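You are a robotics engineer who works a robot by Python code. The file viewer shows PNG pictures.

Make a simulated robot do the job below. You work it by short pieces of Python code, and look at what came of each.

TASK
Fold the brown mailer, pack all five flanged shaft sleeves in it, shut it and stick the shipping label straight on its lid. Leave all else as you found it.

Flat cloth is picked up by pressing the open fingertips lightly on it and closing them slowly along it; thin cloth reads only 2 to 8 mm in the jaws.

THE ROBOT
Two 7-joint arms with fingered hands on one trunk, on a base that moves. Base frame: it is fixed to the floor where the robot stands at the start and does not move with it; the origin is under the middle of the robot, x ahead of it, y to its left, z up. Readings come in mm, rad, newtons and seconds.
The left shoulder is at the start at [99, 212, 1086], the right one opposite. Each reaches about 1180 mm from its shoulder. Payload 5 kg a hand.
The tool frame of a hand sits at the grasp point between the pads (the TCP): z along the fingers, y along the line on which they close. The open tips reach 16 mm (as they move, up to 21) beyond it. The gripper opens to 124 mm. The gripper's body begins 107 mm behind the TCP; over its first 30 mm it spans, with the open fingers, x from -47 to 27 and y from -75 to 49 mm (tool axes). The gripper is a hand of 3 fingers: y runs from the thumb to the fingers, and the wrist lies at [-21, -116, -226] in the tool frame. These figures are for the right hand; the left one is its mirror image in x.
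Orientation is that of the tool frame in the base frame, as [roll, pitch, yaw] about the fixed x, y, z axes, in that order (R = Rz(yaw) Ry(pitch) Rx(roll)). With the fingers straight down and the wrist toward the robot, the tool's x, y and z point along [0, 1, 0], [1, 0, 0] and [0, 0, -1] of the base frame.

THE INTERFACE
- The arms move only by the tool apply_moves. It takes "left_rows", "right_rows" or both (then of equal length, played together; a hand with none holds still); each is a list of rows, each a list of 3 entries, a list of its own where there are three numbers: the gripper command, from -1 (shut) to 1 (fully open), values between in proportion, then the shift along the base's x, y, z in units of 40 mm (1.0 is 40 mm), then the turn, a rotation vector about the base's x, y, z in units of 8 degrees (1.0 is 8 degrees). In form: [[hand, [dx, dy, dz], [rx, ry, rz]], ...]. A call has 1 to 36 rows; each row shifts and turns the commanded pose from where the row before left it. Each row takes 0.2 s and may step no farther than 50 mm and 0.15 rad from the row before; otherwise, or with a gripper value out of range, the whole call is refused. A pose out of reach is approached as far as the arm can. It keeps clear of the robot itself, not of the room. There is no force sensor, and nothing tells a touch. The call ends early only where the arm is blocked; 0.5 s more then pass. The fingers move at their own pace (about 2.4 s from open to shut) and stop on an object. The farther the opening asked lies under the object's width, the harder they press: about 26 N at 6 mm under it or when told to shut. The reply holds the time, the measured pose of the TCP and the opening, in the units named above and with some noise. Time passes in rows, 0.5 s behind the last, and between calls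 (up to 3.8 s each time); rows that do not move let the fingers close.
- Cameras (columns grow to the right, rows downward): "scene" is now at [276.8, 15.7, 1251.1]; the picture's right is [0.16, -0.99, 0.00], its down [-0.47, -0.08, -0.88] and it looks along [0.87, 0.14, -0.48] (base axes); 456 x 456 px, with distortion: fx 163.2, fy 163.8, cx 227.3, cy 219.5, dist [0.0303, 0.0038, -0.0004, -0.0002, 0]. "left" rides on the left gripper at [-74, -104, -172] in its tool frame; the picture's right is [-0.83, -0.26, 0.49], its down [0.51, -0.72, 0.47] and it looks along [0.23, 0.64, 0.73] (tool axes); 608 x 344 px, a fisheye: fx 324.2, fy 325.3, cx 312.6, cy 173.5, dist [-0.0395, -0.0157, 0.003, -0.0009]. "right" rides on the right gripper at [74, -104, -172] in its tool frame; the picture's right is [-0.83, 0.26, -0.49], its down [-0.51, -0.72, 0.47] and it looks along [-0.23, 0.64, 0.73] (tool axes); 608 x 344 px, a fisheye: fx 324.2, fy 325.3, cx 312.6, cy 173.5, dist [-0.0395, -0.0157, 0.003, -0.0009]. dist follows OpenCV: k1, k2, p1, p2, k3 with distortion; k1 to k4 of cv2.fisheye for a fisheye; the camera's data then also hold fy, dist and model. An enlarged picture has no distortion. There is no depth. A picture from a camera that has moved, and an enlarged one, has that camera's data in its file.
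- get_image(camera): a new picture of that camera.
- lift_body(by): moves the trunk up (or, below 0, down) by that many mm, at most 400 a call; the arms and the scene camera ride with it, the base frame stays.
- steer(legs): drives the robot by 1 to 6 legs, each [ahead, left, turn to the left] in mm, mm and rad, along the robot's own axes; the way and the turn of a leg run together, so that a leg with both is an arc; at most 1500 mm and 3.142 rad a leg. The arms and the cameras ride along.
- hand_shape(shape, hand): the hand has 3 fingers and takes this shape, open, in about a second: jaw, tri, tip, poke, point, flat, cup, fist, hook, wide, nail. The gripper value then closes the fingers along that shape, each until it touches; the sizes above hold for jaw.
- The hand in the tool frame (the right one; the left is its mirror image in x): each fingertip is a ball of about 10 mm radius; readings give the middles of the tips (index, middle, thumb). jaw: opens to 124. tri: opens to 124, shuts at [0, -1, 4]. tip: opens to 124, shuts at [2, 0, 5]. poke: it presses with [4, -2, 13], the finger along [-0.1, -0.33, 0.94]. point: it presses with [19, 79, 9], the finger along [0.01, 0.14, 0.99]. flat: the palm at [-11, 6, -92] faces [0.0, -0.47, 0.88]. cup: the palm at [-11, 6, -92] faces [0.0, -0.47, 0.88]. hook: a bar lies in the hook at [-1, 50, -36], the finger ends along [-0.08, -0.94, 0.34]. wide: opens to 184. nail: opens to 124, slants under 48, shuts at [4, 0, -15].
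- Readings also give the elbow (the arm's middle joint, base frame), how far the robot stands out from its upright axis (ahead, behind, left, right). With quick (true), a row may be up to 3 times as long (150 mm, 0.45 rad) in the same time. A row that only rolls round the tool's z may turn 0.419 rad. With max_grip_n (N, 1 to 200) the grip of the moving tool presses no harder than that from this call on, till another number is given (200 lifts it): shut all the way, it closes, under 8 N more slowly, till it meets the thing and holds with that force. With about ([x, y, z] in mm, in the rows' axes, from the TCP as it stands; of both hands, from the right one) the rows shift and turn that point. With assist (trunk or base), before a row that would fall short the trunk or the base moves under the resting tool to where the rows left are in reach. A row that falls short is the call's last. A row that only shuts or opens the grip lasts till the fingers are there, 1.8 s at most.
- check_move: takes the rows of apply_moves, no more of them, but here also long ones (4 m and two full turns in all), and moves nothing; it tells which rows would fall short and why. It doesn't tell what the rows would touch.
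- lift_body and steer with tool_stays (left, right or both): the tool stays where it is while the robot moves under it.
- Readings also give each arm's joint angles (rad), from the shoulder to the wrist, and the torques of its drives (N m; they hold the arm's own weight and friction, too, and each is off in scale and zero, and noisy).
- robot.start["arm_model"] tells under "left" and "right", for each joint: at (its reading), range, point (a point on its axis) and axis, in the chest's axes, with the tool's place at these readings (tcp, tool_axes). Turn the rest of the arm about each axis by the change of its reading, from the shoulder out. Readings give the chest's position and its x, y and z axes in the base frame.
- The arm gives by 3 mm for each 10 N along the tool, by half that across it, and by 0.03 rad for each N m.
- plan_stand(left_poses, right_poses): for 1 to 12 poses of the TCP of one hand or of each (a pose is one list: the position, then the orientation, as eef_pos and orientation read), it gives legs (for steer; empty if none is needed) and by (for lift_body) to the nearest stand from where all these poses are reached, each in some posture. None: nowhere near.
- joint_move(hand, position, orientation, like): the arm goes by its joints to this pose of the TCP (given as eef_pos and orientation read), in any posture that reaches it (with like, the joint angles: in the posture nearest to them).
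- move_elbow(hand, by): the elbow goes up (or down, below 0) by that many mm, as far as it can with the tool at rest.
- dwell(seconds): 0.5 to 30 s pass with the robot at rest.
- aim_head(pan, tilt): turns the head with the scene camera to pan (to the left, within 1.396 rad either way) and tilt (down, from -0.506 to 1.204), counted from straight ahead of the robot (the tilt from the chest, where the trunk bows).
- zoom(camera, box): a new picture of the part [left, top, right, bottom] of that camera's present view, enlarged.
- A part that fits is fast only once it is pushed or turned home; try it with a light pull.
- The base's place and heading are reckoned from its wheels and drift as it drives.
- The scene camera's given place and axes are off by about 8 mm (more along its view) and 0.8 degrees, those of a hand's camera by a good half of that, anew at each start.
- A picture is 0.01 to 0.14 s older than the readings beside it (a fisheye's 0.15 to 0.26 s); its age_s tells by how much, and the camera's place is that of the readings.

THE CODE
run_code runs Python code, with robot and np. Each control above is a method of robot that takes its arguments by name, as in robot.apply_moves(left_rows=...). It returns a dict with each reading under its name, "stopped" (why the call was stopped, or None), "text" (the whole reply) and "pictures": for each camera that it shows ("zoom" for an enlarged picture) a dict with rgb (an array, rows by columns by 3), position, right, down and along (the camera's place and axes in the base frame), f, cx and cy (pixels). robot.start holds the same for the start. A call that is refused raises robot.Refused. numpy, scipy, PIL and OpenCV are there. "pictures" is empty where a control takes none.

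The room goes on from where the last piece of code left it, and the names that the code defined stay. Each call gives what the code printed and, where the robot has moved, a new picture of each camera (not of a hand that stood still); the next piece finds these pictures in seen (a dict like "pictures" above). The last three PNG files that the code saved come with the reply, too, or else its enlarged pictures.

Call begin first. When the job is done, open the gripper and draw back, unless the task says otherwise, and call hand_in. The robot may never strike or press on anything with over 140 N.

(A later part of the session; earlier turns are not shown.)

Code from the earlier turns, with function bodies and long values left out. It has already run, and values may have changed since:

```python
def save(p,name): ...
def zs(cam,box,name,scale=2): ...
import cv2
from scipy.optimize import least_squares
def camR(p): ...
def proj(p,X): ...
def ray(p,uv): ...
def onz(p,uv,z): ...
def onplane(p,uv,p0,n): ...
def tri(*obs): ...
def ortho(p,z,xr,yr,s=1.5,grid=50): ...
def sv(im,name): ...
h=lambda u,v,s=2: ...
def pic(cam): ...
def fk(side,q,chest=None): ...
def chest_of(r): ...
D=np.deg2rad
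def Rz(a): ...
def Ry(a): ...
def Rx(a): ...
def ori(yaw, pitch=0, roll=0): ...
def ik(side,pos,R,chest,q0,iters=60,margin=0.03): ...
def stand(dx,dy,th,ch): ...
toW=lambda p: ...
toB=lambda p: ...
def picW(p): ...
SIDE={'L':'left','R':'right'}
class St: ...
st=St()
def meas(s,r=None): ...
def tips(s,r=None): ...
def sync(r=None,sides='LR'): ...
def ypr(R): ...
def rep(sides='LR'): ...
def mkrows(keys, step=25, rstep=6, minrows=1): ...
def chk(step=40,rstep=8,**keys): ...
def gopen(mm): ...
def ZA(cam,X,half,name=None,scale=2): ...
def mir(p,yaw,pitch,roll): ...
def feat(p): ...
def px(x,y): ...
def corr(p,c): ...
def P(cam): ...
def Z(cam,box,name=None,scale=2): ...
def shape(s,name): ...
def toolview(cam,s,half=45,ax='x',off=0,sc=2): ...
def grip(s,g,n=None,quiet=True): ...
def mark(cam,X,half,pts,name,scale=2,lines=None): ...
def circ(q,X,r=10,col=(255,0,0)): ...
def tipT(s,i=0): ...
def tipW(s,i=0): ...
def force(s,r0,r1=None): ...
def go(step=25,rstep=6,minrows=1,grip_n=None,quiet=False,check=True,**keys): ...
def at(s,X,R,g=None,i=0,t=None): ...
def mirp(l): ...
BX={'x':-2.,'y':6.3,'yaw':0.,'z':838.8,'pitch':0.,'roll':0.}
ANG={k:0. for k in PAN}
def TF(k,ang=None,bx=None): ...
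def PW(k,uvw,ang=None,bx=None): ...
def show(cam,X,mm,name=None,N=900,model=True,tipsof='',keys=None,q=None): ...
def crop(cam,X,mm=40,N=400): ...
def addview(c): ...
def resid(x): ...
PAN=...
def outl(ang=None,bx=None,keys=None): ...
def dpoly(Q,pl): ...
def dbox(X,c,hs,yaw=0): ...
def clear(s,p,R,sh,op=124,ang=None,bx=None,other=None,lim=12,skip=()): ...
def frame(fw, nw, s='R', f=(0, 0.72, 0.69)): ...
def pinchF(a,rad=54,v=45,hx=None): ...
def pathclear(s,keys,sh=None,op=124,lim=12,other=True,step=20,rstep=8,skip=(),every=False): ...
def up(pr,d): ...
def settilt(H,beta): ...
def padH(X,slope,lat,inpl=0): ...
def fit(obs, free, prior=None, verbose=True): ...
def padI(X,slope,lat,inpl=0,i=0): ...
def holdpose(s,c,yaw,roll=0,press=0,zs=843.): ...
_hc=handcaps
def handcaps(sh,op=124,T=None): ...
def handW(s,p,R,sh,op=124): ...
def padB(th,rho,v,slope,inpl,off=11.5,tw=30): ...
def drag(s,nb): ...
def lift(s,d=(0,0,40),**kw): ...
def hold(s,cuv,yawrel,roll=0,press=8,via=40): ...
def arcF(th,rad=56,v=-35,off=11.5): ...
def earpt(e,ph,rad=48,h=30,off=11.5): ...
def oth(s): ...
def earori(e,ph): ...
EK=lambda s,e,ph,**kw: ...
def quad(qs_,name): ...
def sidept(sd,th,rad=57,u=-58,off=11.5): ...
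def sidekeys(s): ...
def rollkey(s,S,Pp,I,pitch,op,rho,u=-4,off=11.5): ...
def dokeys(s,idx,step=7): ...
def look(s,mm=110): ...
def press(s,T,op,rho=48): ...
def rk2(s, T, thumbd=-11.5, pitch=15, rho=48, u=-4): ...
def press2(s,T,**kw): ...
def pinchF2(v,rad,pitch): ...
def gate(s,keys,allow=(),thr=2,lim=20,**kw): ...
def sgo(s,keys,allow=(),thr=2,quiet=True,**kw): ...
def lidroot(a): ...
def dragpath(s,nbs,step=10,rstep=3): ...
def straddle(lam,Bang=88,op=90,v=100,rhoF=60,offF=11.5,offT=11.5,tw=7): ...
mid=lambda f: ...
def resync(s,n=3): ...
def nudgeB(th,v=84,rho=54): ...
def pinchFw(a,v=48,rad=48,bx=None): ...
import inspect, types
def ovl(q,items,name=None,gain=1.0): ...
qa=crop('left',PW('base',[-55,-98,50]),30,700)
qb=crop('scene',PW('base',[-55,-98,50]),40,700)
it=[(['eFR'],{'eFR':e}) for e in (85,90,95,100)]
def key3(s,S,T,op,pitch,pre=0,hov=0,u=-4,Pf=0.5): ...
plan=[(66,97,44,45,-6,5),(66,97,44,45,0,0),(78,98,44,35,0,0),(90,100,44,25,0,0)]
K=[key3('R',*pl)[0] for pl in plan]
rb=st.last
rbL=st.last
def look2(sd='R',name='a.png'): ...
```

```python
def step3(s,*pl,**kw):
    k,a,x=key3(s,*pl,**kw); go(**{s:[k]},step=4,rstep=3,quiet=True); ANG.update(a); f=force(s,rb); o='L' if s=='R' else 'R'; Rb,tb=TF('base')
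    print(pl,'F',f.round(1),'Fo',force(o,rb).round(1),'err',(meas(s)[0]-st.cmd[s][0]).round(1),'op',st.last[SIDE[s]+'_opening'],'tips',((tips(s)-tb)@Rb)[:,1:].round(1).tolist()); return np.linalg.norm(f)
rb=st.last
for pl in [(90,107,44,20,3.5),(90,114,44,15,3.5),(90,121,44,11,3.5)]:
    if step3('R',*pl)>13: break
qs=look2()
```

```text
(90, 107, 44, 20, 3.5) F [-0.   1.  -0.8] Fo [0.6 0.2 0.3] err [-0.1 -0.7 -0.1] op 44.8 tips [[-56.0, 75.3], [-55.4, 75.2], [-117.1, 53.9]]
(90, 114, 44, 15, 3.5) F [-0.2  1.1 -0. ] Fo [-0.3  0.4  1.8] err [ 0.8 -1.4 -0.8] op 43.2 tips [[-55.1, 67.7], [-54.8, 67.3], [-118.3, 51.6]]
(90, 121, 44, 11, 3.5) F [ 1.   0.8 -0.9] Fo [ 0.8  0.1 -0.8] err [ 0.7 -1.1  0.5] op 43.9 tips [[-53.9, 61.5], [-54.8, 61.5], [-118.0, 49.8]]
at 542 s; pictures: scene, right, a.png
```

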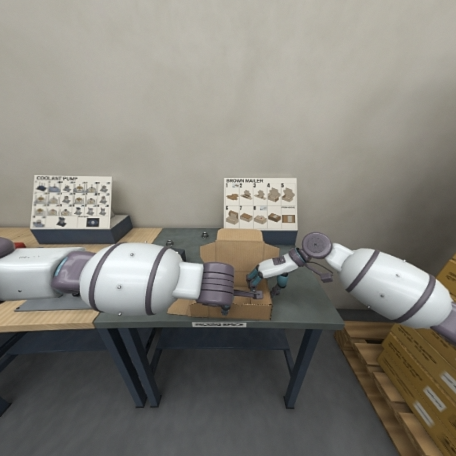

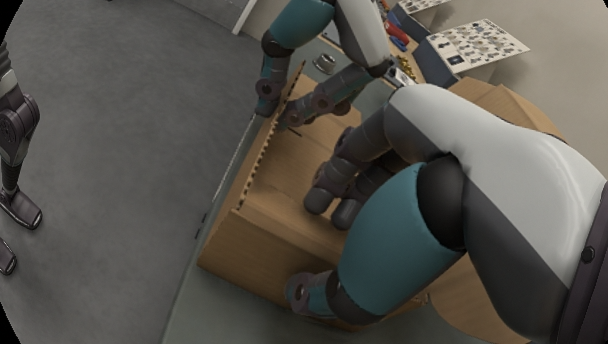

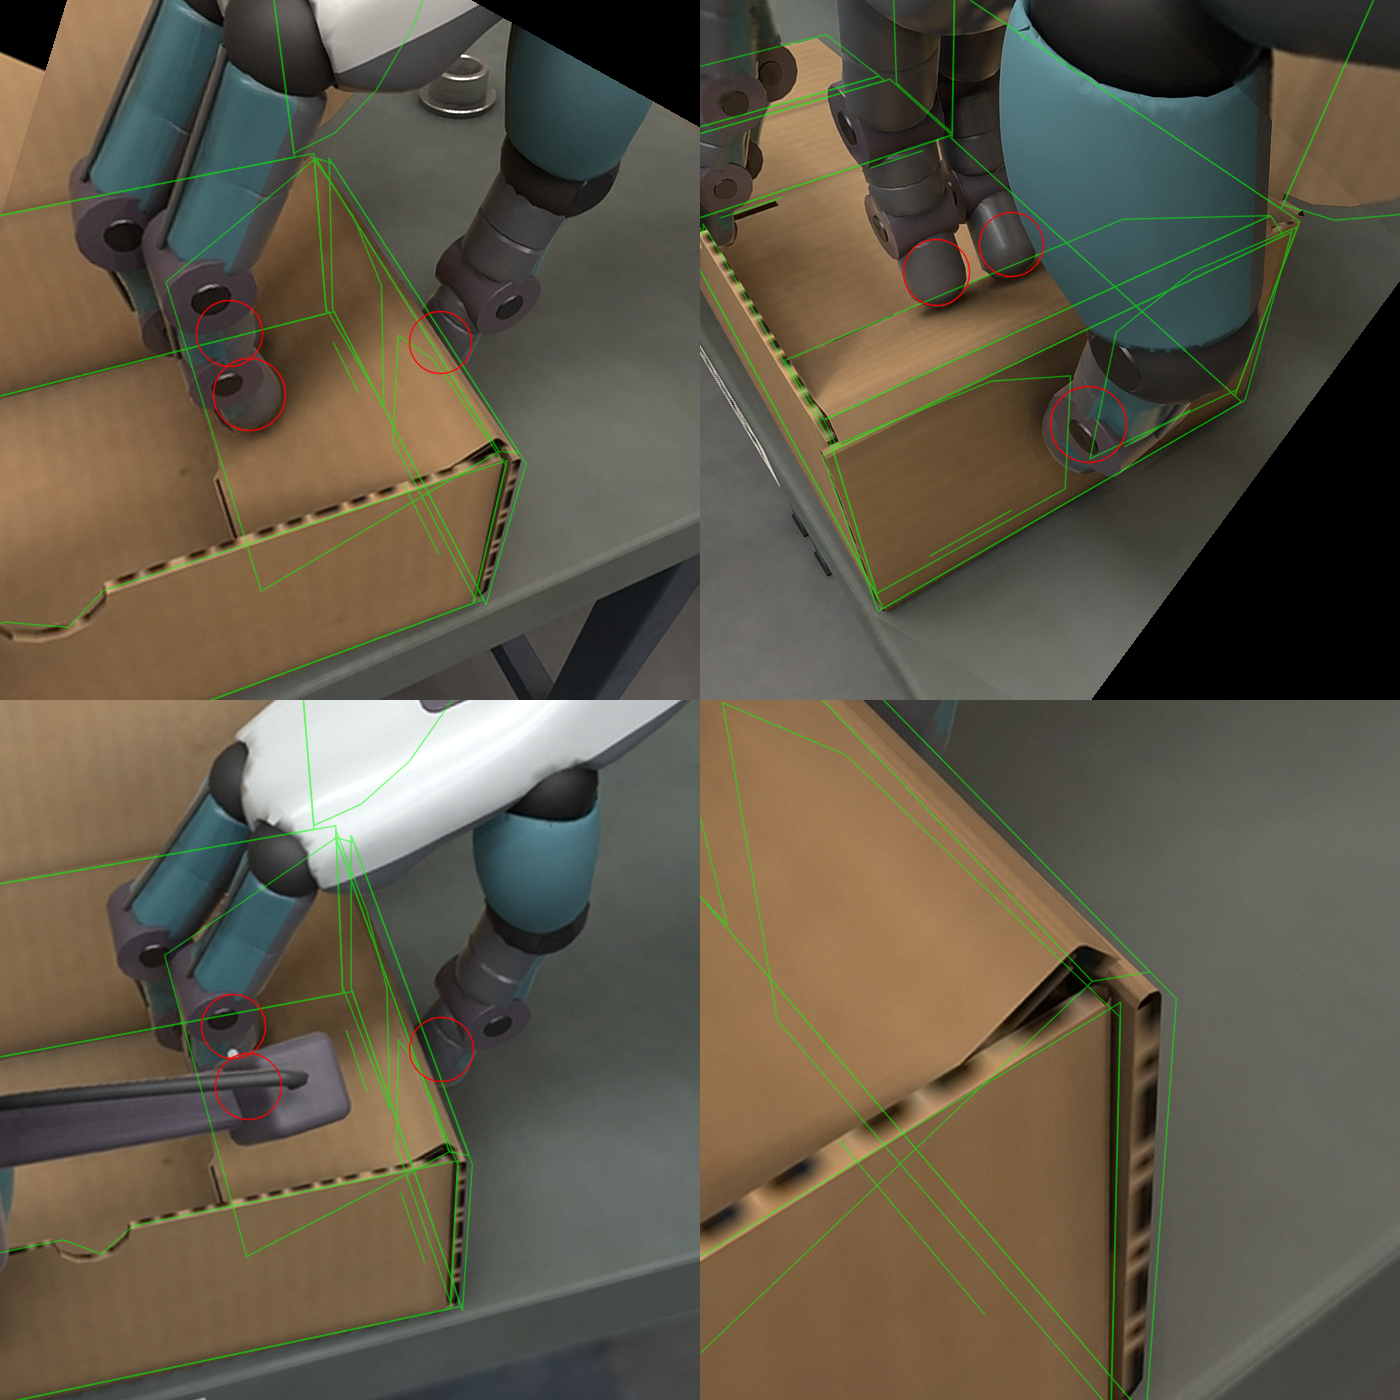

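```python
for pl in [(90,127,44,8,3.5),(90,132,44,6,3.5),(90,136,44,5,3.5),(90,140,44,5,3.5)]:
    if step3('R',*pl)>13: break
qs=look2()
```

```text
(90, 127, 44, 8, 3.5) F [ 0.9  2.  -1.4] Fo [ 0.7 -0.3  0. ] err [0.3 0.1 0.2] op 43.0 tips [[-52.3, 54.1], [-51.1, 53.7], [-116.9, 45.8]]
(90, 132, 44, 6, 3.5) F [ 1.   1.3 -1.1] Fo [ 0.9 -0.2  0. ] err [ 0.6  1.  -0.4] op 46.7 tips [[-51.1, 47.0], [-50.0, 46.6], [-115.3, 41.3]]
(90, 136, 44, 5, 3.5) F [ 0.9  3.7 -4.6] Fo [-0.2 -0.8  1.5] err [-0.9  0.   1. ] op 42.2 tips [[-56.0, 42.6], [-53.9, 41.9], [-115.4, 37.5]]
(90, 140, 44, 5, 3.5) F [ 1.4  0.9 -3.1] Fo [ 0.1 -0.3  1.2] err [-0.9 -1.2 -0.3] op 43.5 tips [[-54.7, 35.0], [-53.7, 34.1], [-116.2, 29.2]]
at 545 s; pictures: scene, right, a.png
```

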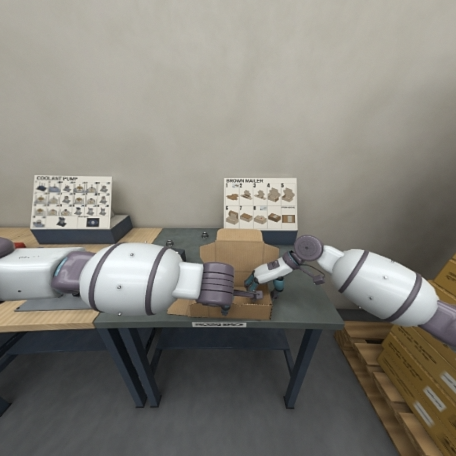

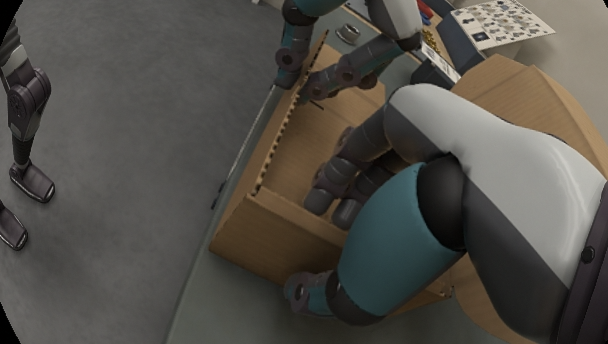

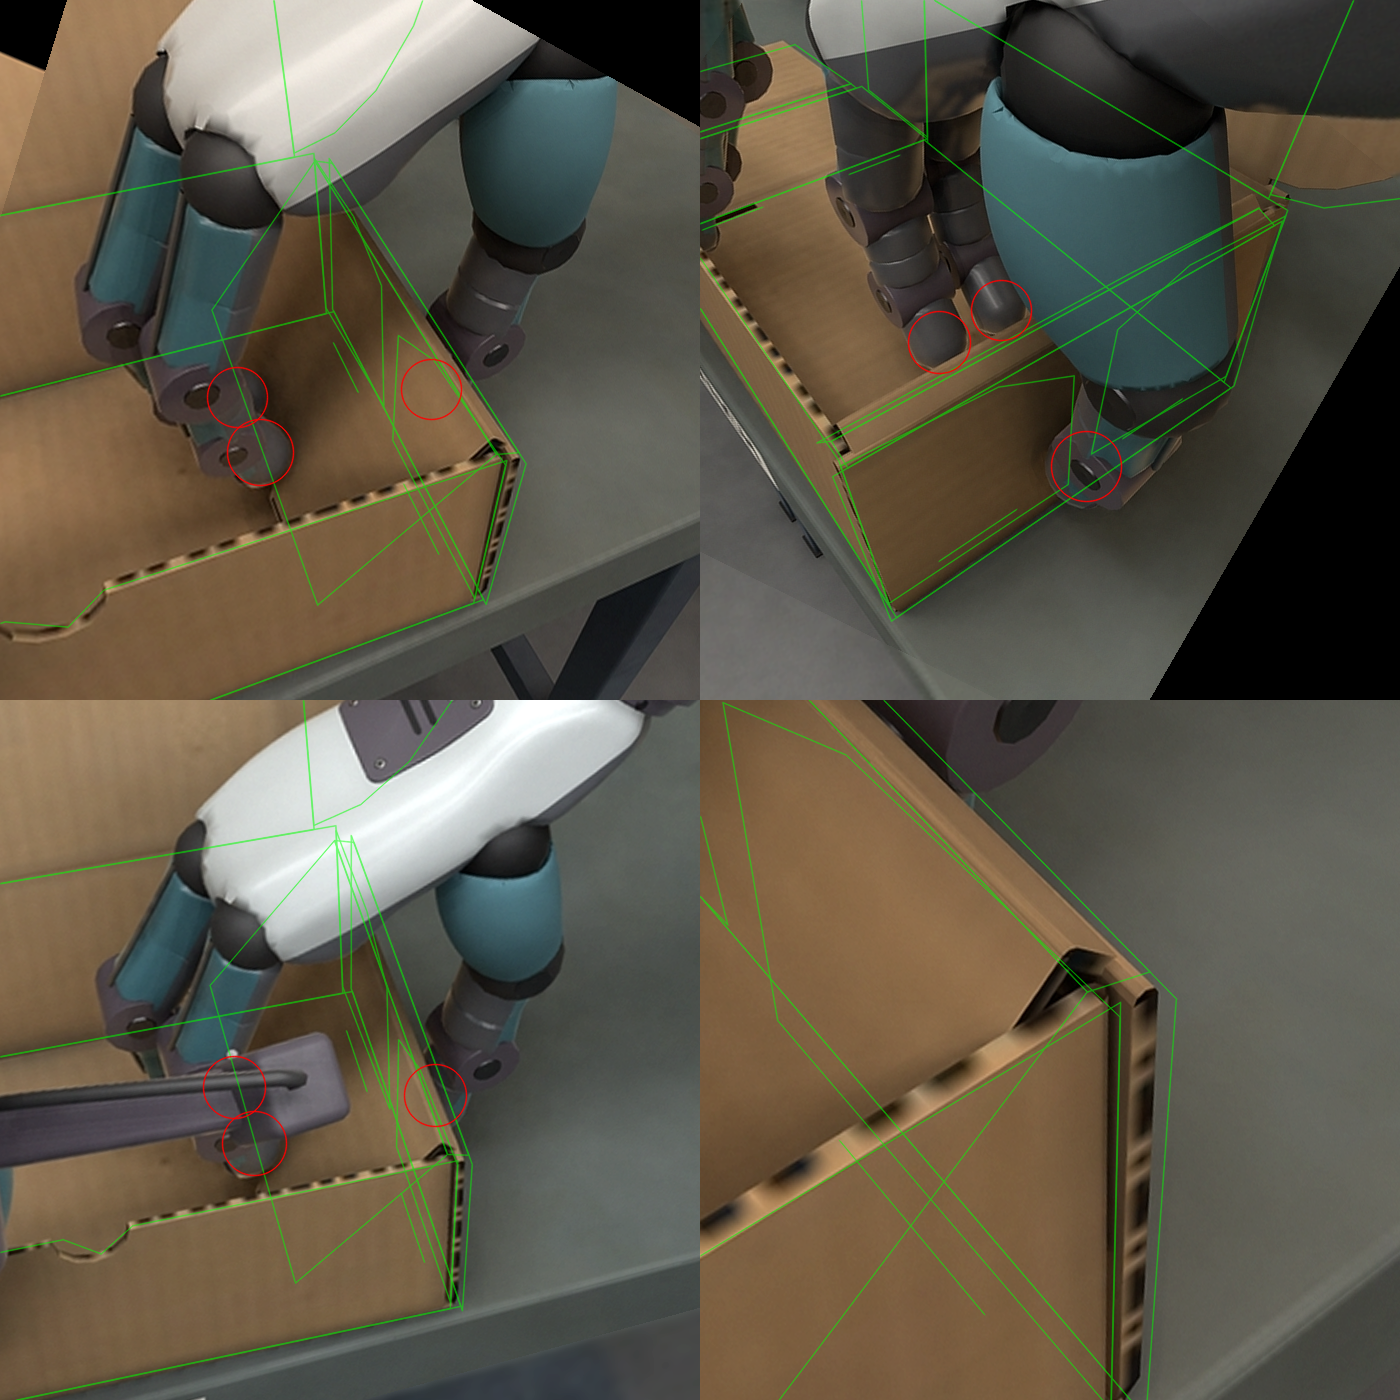

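```python
for pl in [(90,148,34,4,3.5),(90,156,27,3,3.5),(90,164,20,2,3)]:
    print(key3('R',*pl)[2].round(0))
    if step3('R',*pl)>13: break
qs=look2()
```

```text
[57. 31.]
(90, 148, 34, 4, 3.5) F [ 1.5 -1.  -0.3] Fo [ 0.6  0.6 -0.7] err [-0.5  0.3 -1.1] op 37.5 tips [[-62.1, 33.6], [-59.5, 32.9], [-114.9, 29.7]]
[55. 29.]
(90, 156, 27, 3, 3.5) F [-0.5 -5.7 -4.8] Fo [-0.8  2.6  0.3] err [-0.2  1.3  2.6] op 35.2 tips [[-64.4, 33.6], [-61.8, 32.9], [-116.5, 30.9]]
[52. 28.]
(90, 164, 20, 2, 3) F [  0.9 -10.3  -7.9] Fo [-0.7  5.9  0.9] err [-1.4  3.7  2.8] op 35.0 tips [[-65.5, 32.4], [-63.6, 32.3], [-117.1, 30.3]]
at 548 s; pictures: scene, right, a.png
```

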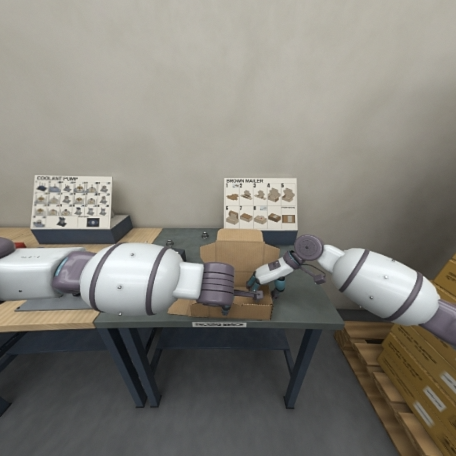

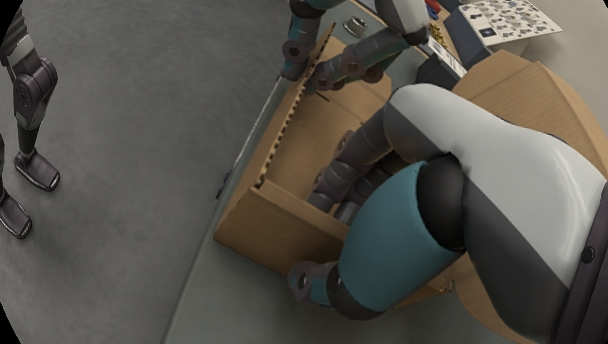

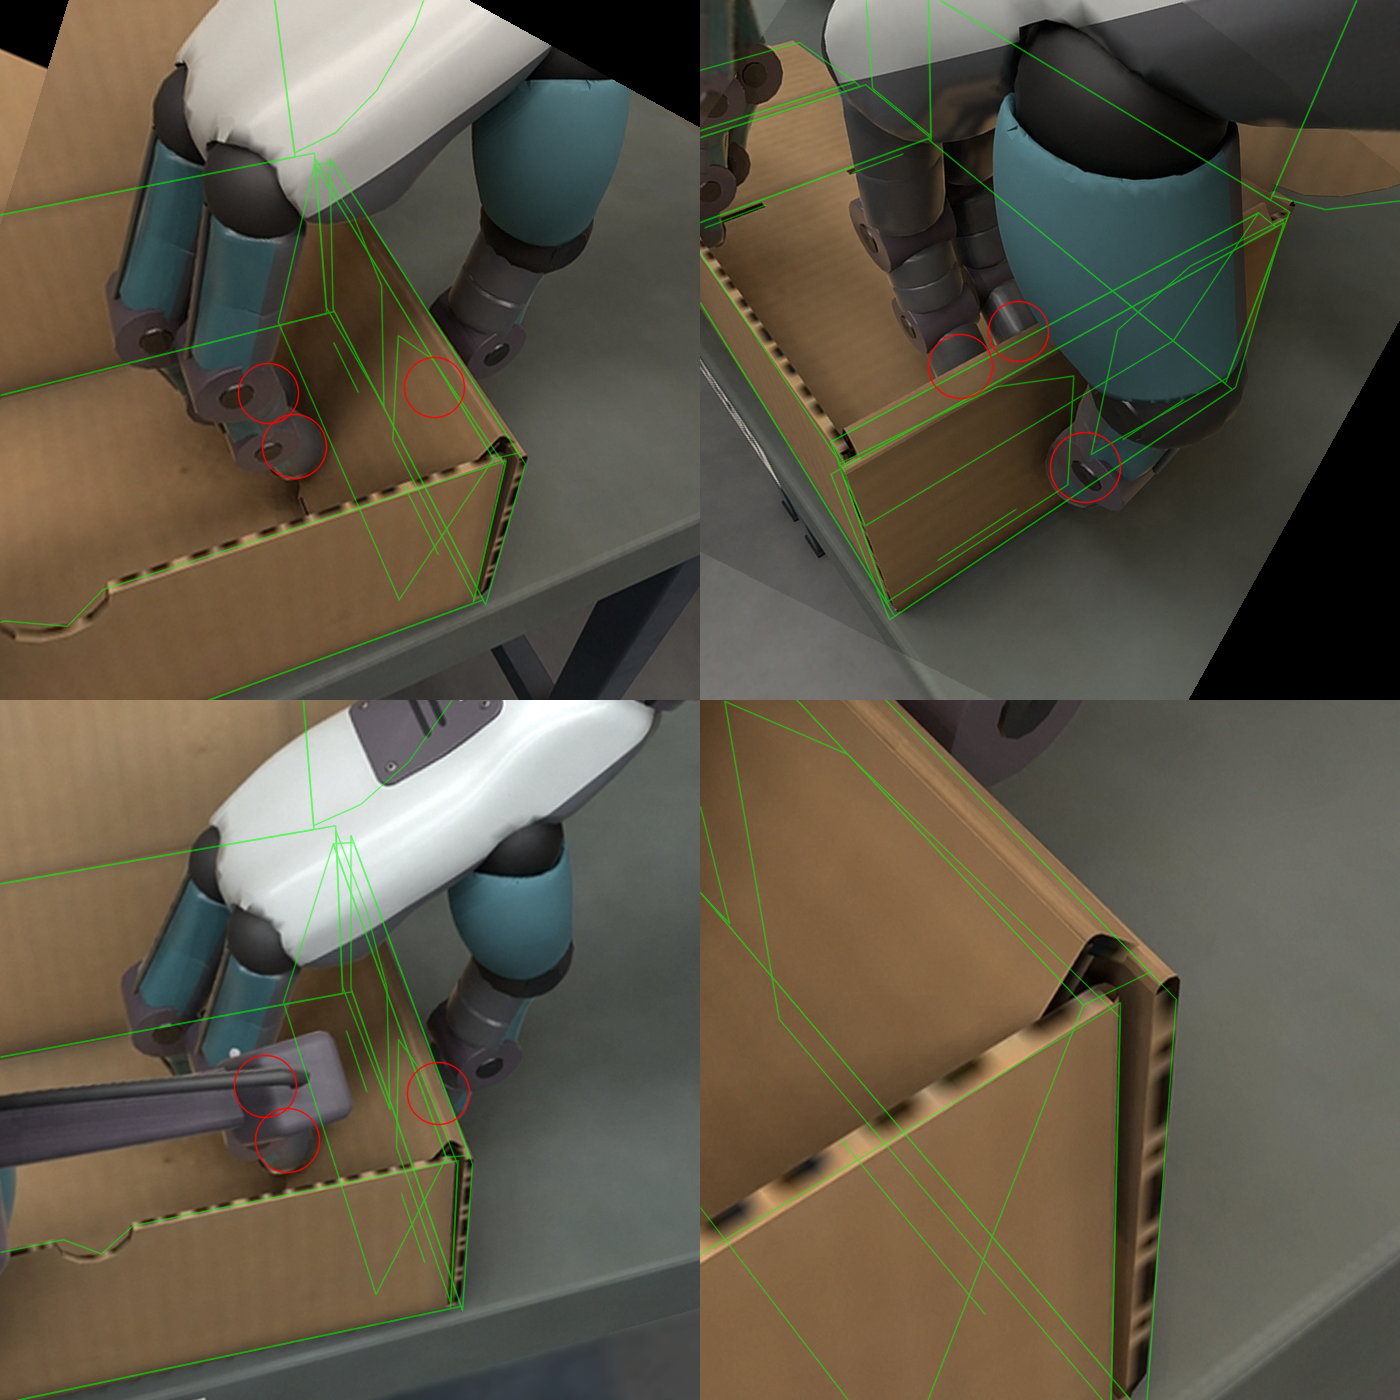

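```python
step3('R',90,143,40,4,3.5)
qa=show('left',PW('base',[-66,-103,72]),14,N=700); qb=show('right',PW('base',[-66,-103,72]),14,N=700); qc=show('right',PW('base',[66,-103,72]),22,N=700); qd=show('scene',PW('base',[-66,-103,72]),20,N=700)
for q in (qa,qb,qc,qd): q['ov']=np.clip(q['ov']*1.4,0,255).astype('uint8')
quad([qa,qb,qc,qd],'a.png')
```

```text
(90, 143, 40, 4, 3.5) F [ 0.2  2.8 -0.8] Fo [ 0.4 -1.1 -0.1] err [ 0.3  1.7 -0.1] op 39.0 tips [[-55.8, 35.2], [-55.3, 34.9], [-114.1, 31.3]]
at 549 s; pictures: scene, right, a.png
```

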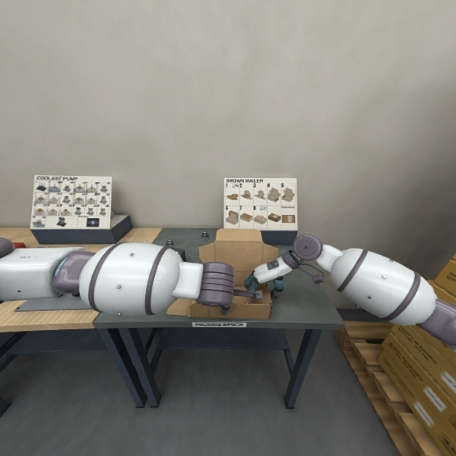

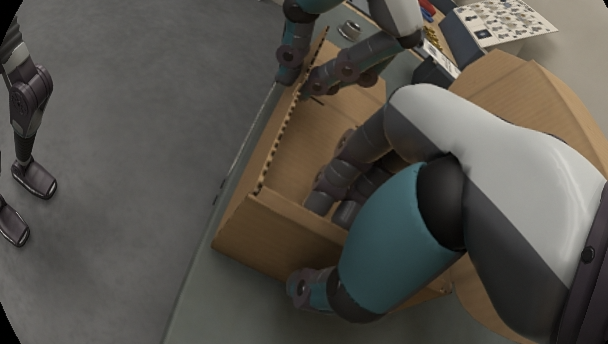

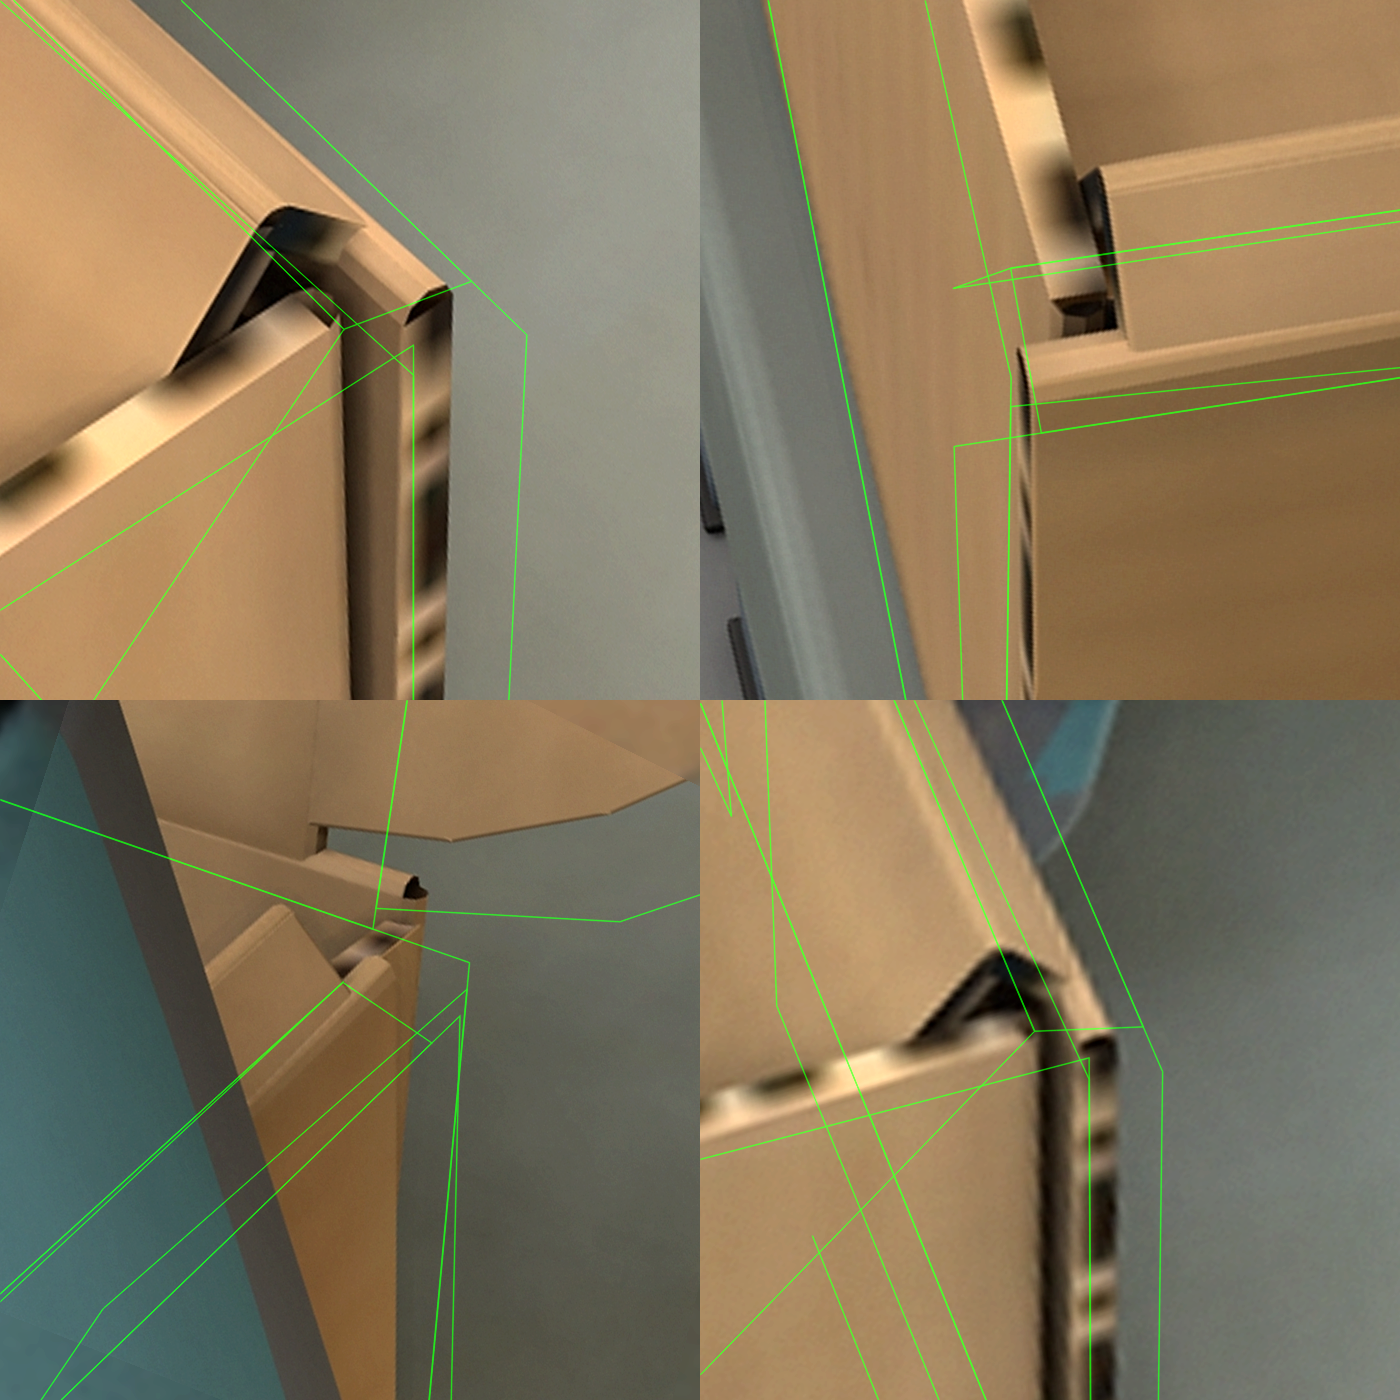

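```python
obs=[(qa,'F',(-142.04,-104.69),(322,310)),(qa,'SR',(-70.78,-181.855),(428,302)),(qa,'PR',(-67.34,-188.74),(283,228)),
(qb,'SR',(-70.78,-181.855),(325,372)),(qb,'PR',(-67.34,-188.74),(395,195)),(qb,'F',(-142.04,-104.69),(378,305)),
(qc,'B',(142.04,-104.69),(415,187)),(qc,'SR',(70.78,-181.855),(380,268)),(qc,'PR',(67.34,-188.74),(280,218)),
(qd,'F',(-142.04,-104.69),(328,328)),(qd,'SR',(-70.78,-181.855),(398,343)),(qd,'PR',(-67.34,-188.74),(303,265))]
b0=dict(BX); fit(obs,['x','y','z','yaw','F','B','SR','PR'])
```

```text
{'x': -28.0, 'y': -39.9, 'z': 841.7, 'yaw': -1.2, 'F': 91.1, 'B': 80.3, 'SR': 90.0, 'PR': 45.4} res [0.7 0.5 0.9 0.6 0.5 0.5 0.  0.8 1.4 0.2 0.4 0.1]
at 549 s; pictures: none, as the robot has not moved
```

```python
ANG['IR']=143-ANG['PR']
grip('L',gopen(36),quiet=False)
p,R=st.cmd['L']
sgo('L',[(p+[0,0,95],R)],allow=('F',))
def sideR(s,tilt,rise,yaw=0):
    # fingers point across the box (toward the other side), tilted down; tool y along +u, raised by `rise`
    sg=1 if s=='L' else -1
    z=np.array([0,-sg*np.cos(D(tilt)),-np.sin(D(tilt))]); y=np.array([np.cos(D(rise)),0,np.sin(D(rise))]); y=y-z*(y@z); y/=np.linalg.norm(y)
    return Rz(yaw)@np.c_[np.cross(y,z),y,z]
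K=[(np.array([-70,150,1020.]),sideR('L',55,5)),(np.array([-45,190,990.]),sideR('L',25,8))]
gate('L',K); chk(L=K)
```

```text
36.6 [[-8.3, 27.0, 4.6], [14.6, 26.1, 4.6], [0.1, -29.4, 2.6]] None
L 10 close: F/th2:14@0
L 23 close: 
every row is in reach
left fingertips at the last pose, as now bent (base frame): [[738.0, 160.0, 999.0], [739.0, 170.0, 979.0], [684.0, 155.0, 987.0]]
at 552 s; pictures: scene, left
```

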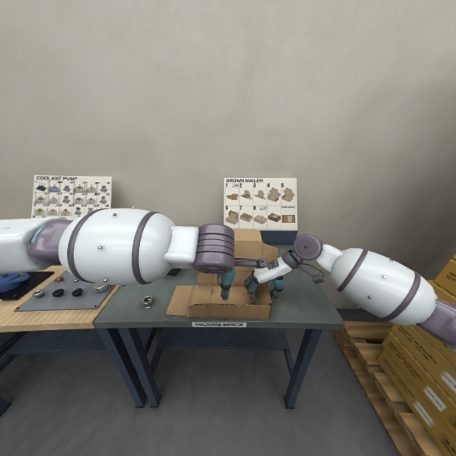

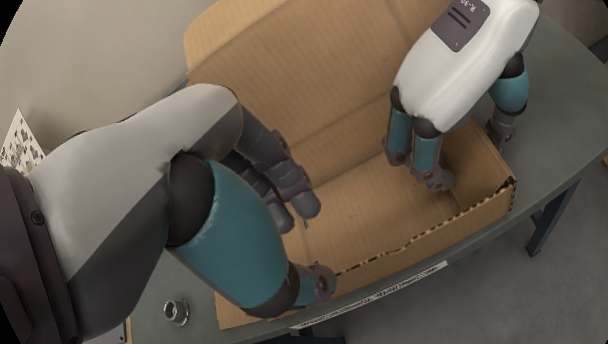

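```python
K=[(np.array([-85,150,1020.]),sideR('L',55,5)),(np.array([-85,180,1000.]),sideR('L',30,8))]
sgo('L',K)
shape('L','wide'); WT=[]
def rec(): WT.append((st.grip['L'],st.last['left_opening'],np.array(st.last['left_fingertips']))); print(WT[-1][0],WT[-1][1],WT[-1][2].tolist())
rec()
def handviews(s,name,cams=('scene',)):
    p,R=meas(s); c=p+R@[0,0,-50]; return [crop(cm,c,130,700) for cm in cams]
v1=handviews('L','',('scene','left'))
grip('L',150/92-1); rec()
v2=handviews('L','',('scene','left'))
sv(np.vstack([np.hstack([q['rgb'] for q in v]) for v in (v1,v2)]),'a.png'); pL,RL=meas('L')
```

```text
L 22 close: 
1.0 176.3 [[-7.8, 97.8, -15.6], [15.6, 96.3, -14.2], [-0.1, -102.3, -18.1]]
0.6304347826086956 150.4 [[-8.1, 84.7, -3.3], [15.8, 85.4, -3.6], [0.0, -85.5, -5.3]]
at 558 s; pictures: scene, left, a.png
```

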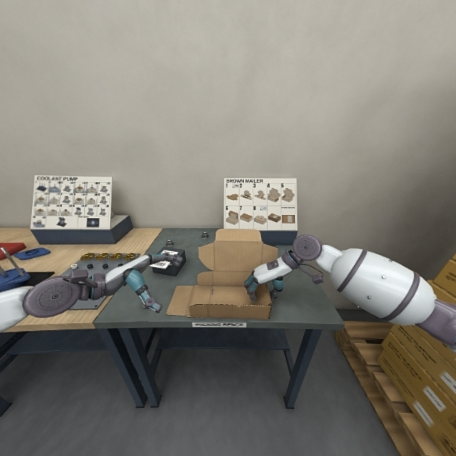

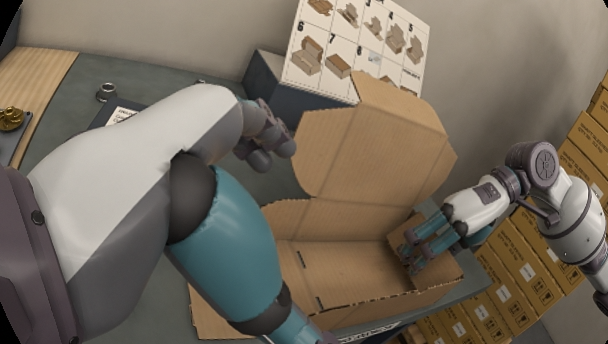

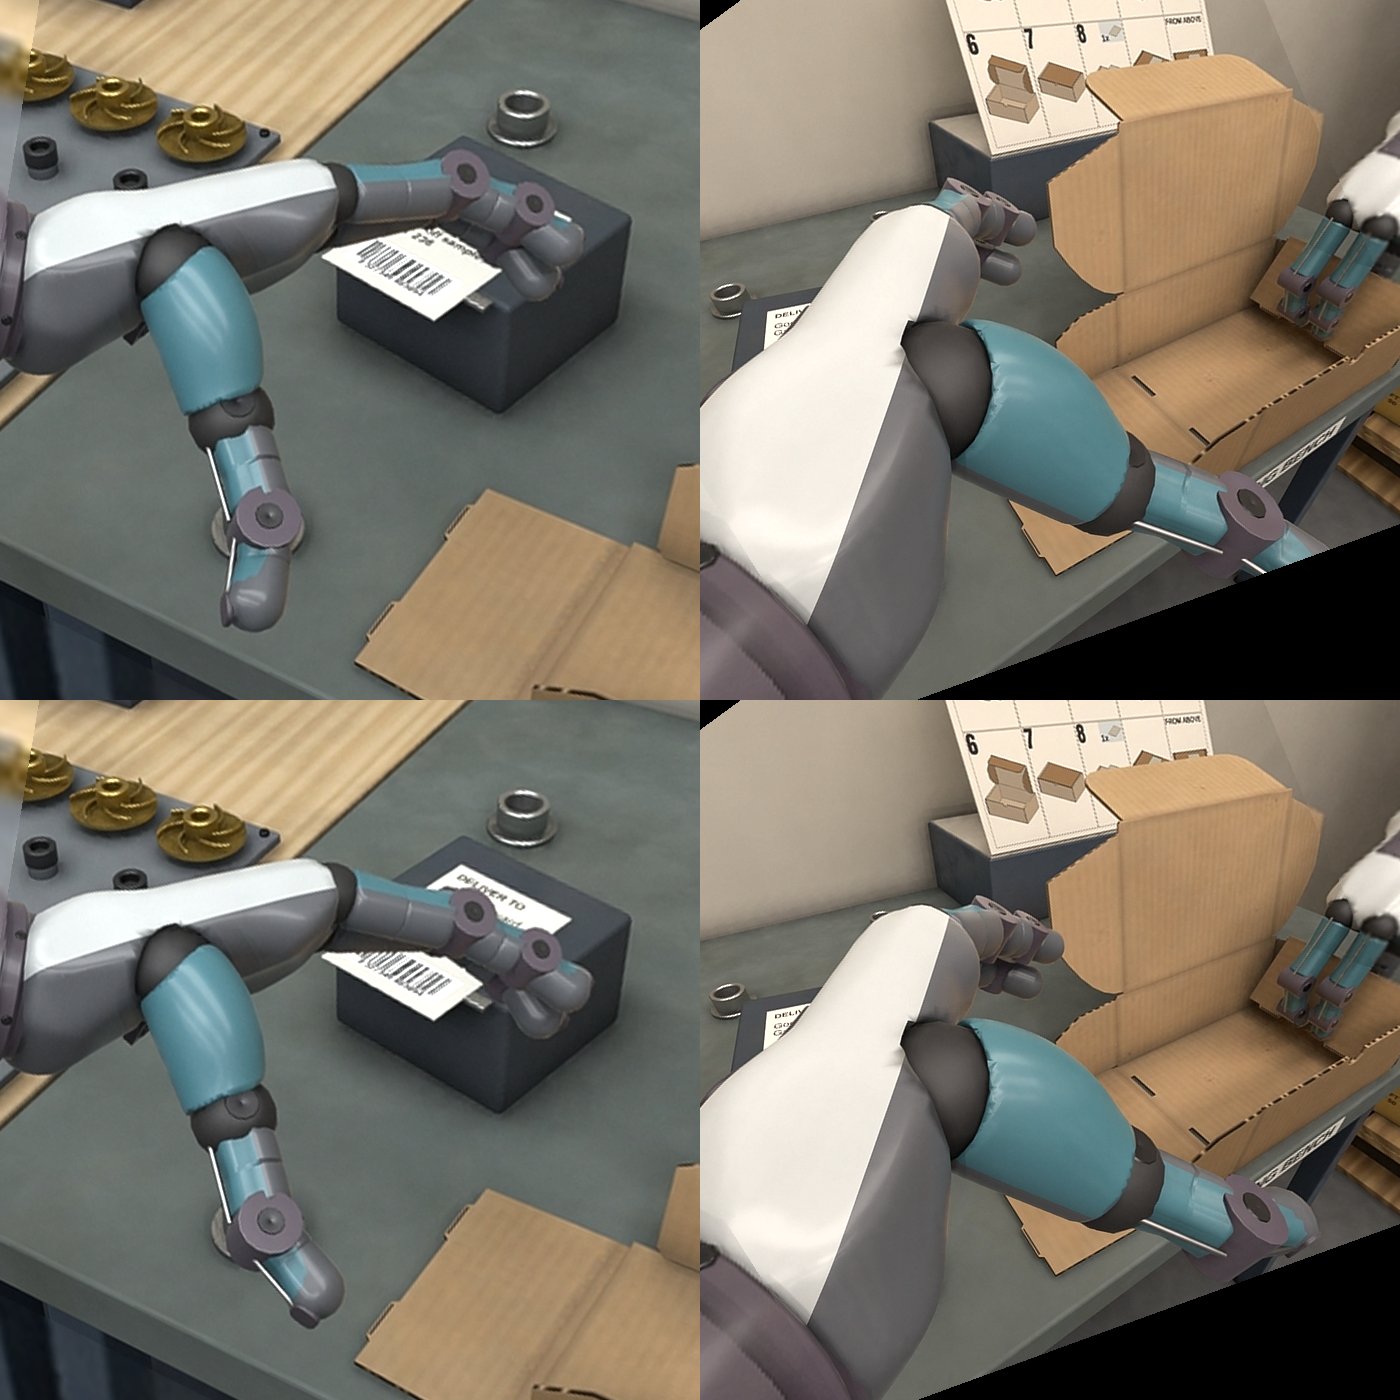

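```python
def intool(q,pix,x,p,R):
    d=q['along']+(pix[0]-q['cx'])/q['f']*q['right']+(pix[1]-q['cy'])/q['f']*q['down']; o=(q['position']-p)@R; d=d@R
    return (o+d*(x-o[0])/d[0]).round(0)
for nm,pix,x in [('mcp',(342,190),-10),('pip',(467,173),-18),('dip',(535,203),-17),('tip',(558,240),-8),('cmc',(165,262),-20),('tm',(233,410),-15),('tip_',(267,516),-12),('tt',(255,600),0)]: print(nm,intool(v1[0],pix,x,pL,RL))
for nm,pix,x in [('pip',(472,212),-18),('dip',(540,247),-17),('tip',(565,290),-8),('tm',(237,405),-15),('tip_',(267,522),-12),('tt',(318,590),0)]: print(nm,intool(v2[0],pix,x,pL,RL))
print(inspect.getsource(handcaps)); print(_hc.__name__)
c=PW('base',[0,0,40]); qs=[show('left',c,200,N=700),show('scene',c,200,N=700)]; quad(qs,'a.png')
```

```text
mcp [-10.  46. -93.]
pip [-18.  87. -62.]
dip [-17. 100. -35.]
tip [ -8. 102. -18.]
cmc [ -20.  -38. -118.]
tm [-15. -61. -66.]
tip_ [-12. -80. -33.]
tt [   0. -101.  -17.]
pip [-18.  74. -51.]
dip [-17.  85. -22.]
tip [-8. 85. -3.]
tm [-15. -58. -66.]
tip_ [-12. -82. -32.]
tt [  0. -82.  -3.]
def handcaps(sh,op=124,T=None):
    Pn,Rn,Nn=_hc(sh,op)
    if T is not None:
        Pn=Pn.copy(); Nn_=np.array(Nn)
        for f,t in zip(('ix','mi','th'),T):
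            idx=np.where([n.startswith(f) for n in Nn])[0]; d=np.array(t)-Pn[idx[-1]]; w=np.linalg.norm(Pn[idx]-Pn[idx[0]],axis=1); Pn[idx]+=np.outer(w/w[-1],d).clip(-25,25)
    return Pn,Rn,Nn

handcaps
at 558 s; pictures: a.png
```

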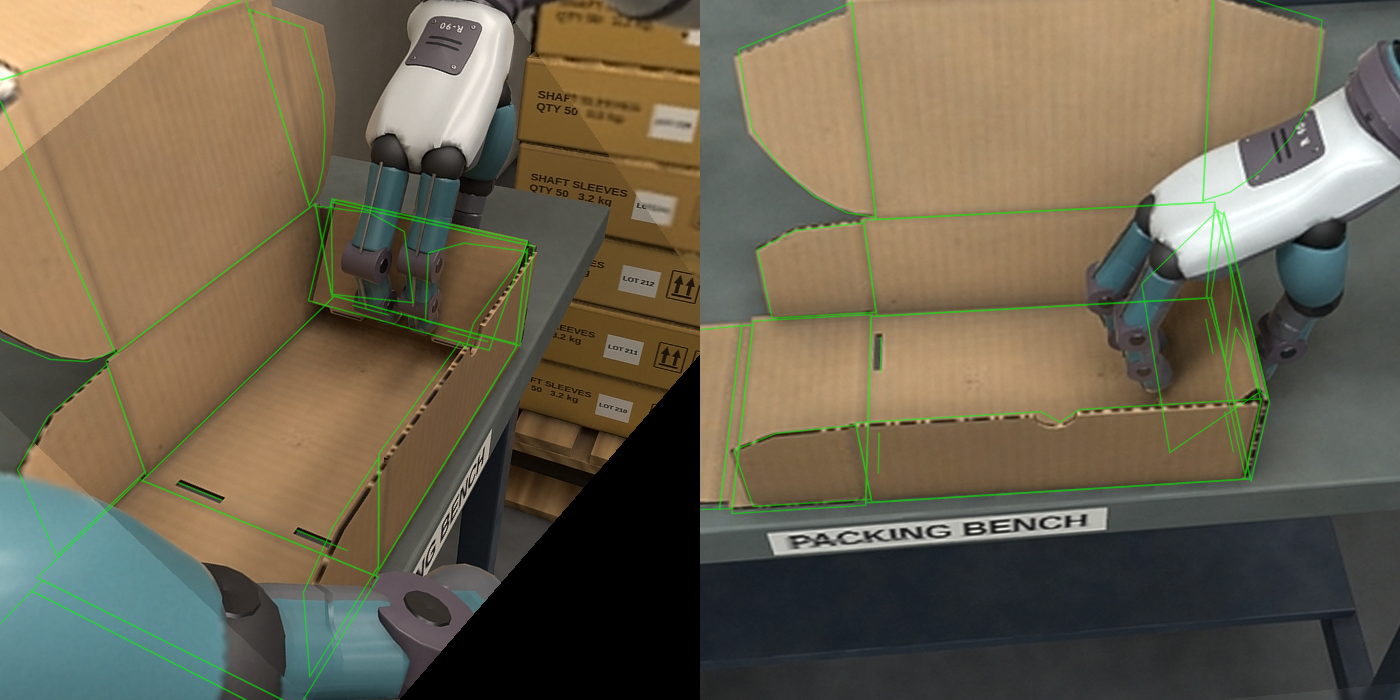

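```python
def tipsJ(s,op):
    sg=-1 if s=='L' else 1
    return np.array([sg*8.6,10+61*op/124,4.6]),np.array([-sg*16,10+61.5*op/124,4.6]),np.array([0,-11-61*op/124,3.])
def wallhold(s,Bang,hov,press,tilt=30,v=94,rho=55,uth=-4):
    sg=1 if s=='L' else -1; Rb,tb=TF('base')
    Xi=PW('B',(69.1+rho,sg*v,-11.5-hov),dict(ANG,B=Bang))
    def f(x):
        R=sideR(s,tilt,x[0],BX['yaw']); ti,tm,tt=tipsJ(s,x[1]); Xt=(Xi+R@(tt-ti)-tb)@Rb
        return [Xt[0]-uth,Xt[2]-(11.8-press)]
    x=least_squares(f,[20,80]).x; R=sideR(s,tilt,x[0],BX['yaw']); ti,tm,tt=tipsJ(s,x[1])
    return (Xi-R@ti,R,gopen(x[1])),x,(Xi+R@(tt-ti)-tb)@Rb
shape('L','jaw')
for tilt in (25,30):
  for a in [(80,9,-6),(80,5,5),(89,0,5)]:
    k,x,Xt=wallhold('L',*a,tilt=tilt); print(tilt,a,x.round(1),Xt.round(1),k[0].round(0),clear('L',k[0],k[1],'jaw',x[1],dict(ANG,B=a[0]),other=oth('R'),lim=15))
k,x,Xt=wallhold('L',80,9,-6,tilt=30)
K=[up(k,-k[1][:,2]*110+[0,0,20]),up(k,-k[1][:,2]*90),k]
gate('L',K,allow=list(PAN)); chk(L=K)
```

```text
25 (80, 9, -6) [16.7 89.4] [ -4.  111.1  17.8] [ 23.  67. 874.] eBL/ix0:3 SL/th2:6 base/th2:6 DL/ix0:9 B/ix2:9 table/th2:9 S1/wrist:10 lid/ix1:14
25 (80, 5, 5) [24.3 90.9] [ -4.  116.5   6.8] [ 22.  69. 869.] S1/wrist:-7 SL/th2:-5 table/th2:-2 base/th2:-1 eBL/ix0:-1 B/ix2:5 DL/ix0:7 lid/ix1:11
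25 (89, 0, 5) [29.6 81. ] [ -4.  118.1   6.8] [ 15.  70. 871.] S1/wrist:-12 SL/th2:-5 table/th2:-2 B/ix2:-0 base/th2:0 eBL/ix0:1 DL/ix0:6 lid/ix1:8
30 (80, 9, -6) [18.5 90. ] [ -4.  114.8  17.8] [ 23.  69. 874.] eBL/ix0:4 DL/ix0:5 SL/th2:6 base/th2:7 B/ix2:9 table/th2:9 lid/ix1:13
30 (80, 5, 5) [26.6 92. ] [ -4.  121.5   6.8] [ 22.  72. 869.] SL/th2:-5 table/th2:-2 eBL/ix0:0 DL/ix0:3 base/th2:4 B/ix2:5 lid/ix1:10 S1/wrist:10
30 (89, 0, 5) [32.1 82.4] [ -4.  123.6   6.8] [ 16.  73. 871.] SL/th2:-5 table/th2:-2 B/ix2:-0 eBL/ix1:1 DL/ix0:2 S1/wrist:5 base/th2:5 lid/ix1:7
L 26 close: DL/ix0:5@25 eBL/ix0:5@25 SL/th2:6@25 base/th2:7@25 B/ix2:8@24 table/th2:9@25 lid/ix2:13@24
every row is in reach
left fingertips at the last pose, as now bent (base frame): [[870.0, 58.0, 896.0], [880.0, 71.0, 877.0], [737.0, 54.0, 857.0]]
at 559 s; pictures: scene, left
```

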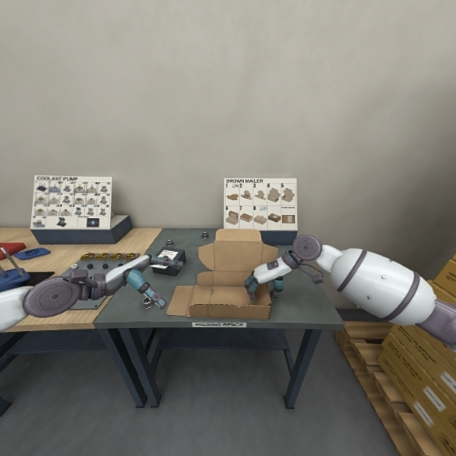

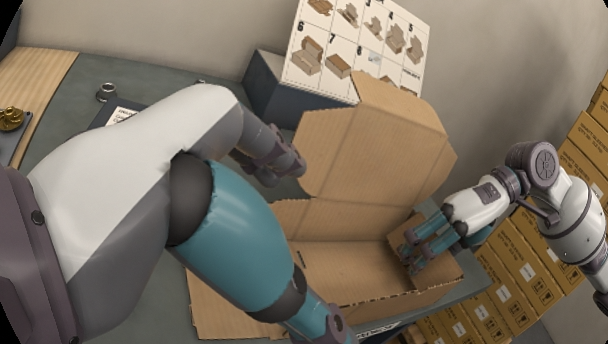

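```python
for kw in (dict(tilt=32,uth=-25,rho=50),dict(tilt=35,uth=-25,rho=48),dict(tilt=30,uth=-30,rho=52)):
  for a in [(80,9,-6),(80,5,5),(89,0,5)]:
    k,x,Xt=wallhold('L',*a,**kw); print(kw,a,x.round(1),Xt.round(1),k[0].round(0),clear('L',k[0],k[1],'jaw',x[1],dict(ANG,B=a[0]),other=oth('R'),lim=32))
```

```text
{'tilt': 32, 'uth': -25, 'rho': 50} (80, 9, -6) [ 13.5 108. ] [-25.  113.3  17.8] [ 12.  68. 872.] eBL/ix0:-4 DL/ix0:6 SL/th2:6 B/ix1:7 base/th2:7 table/th2:9 lid/ix1:14 eFL/th1:31
{'tilt': 32, 'uth': -25, 'rho': 50} (80, 5, 5) [ 20.9 108.7] [-25.  120.6   6.8] [ 11.  72. 867.] eBL/ix0:-8 SL/th2:-5 table/th2:-2 B/ix1:3 base/th2:3 DL/ix0:6 lid/ix1:12 S1/wrist:29 PL/th0:30 eFL/th1:31 IL/th0:31
{'tilt': 32, 'uth': -25, 'rho': 50} (89, 0, 5) [25.2 98.6] [-25.  122.7   6.8] [  5.  73. 869.] eBL/ix0:-5 SL/th2:-5 table/th2:-2 B/ix2:-0 DL/ix0:4 base/th2:5 lid/ix1:10 S1/wrist:27 PL/th1:28 eFL/th0:29 IL/th0:30
{'tilt': 35, 'uth': -25, 'rho': 48} (80, 9, -6) [ 13.4 107.4] [-25.  114.1  17.8] [ 12.  69. 871.] eBL/ix0:-4 DL/ix0:5 SL/th2:6 B/ix1:7 base/th2:7 table/th2:9 lid/ix1:14 eFL/th1:31
{'tilt': 35, 'uth': -25, 'rho': 48} (80, 5, 5) [ 21.3 108.1] [-25.  122.3   6.8] [ 10.  73. 866.] eBL/ix0:-8 SL/th2:-5 table/th2:-2 B/ix1:3 base/th2:4 DL/ix0:5 lid/ix1:12 PL/th1:31 eFL/th1:31
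{'tilt': 35, 'uth': -25, 'rho': 48} (89, 0, 5) [25.7 98.4] [-25.  124.7   6.8] [  5.  74. 868.] eBL/ix0:-5 SL/th2:-5 table/th2:-2 B/ix2:-0 DL/ix0:3 base/th2:6 lid/ix1:11 eFL/th0:29 PL/th1:29
{'tilt': 30, 'uth': -30, 'rho': 52} (80, 9, -6) [ 13.5 113.7] [-30.  113.1  17.8] [ 10.  68. 873.] eBL/ix0:-5 DL/ix0:6 SL/th2:6 B/ix1:6 base/th2:7 table/th2:9 lid/ix1:13 eFL/th1:27 F/th2:28
{'tilt': 30, 'uth': -30, 'rho': 52} (80, 5, 5) [ 20.3 114.2] [-30.  119.8   6.8] [  8.  72. 868.] eBL/ix0:-8 SL/th2:-6 table/th2:-3 base/th2:2 B/ix1:4 DL/ix0:6 lid/ix1:12 eFL/th2:23 S1/wrist:24 F/th2:27 PL/th0:27 IL/th0:29
{'tilt': 30, 'uth': -30, 'rho': 52} (89, 0, 5) [ 24.3 103.8] [-30.  121.8   6.8] [  2.  73. 870.] eBL/ix0:-6 SL/th2:-5 table/th2:-2 B/ix2:-0 base/th2:4 DL/ix0:4 lid/ix1:9 S1/wrist:23 eFL/th1:25 PL/th0:27 IL/th0:29 F/th2:31
at 559 s; pictures: none, as the robot has not moved
```

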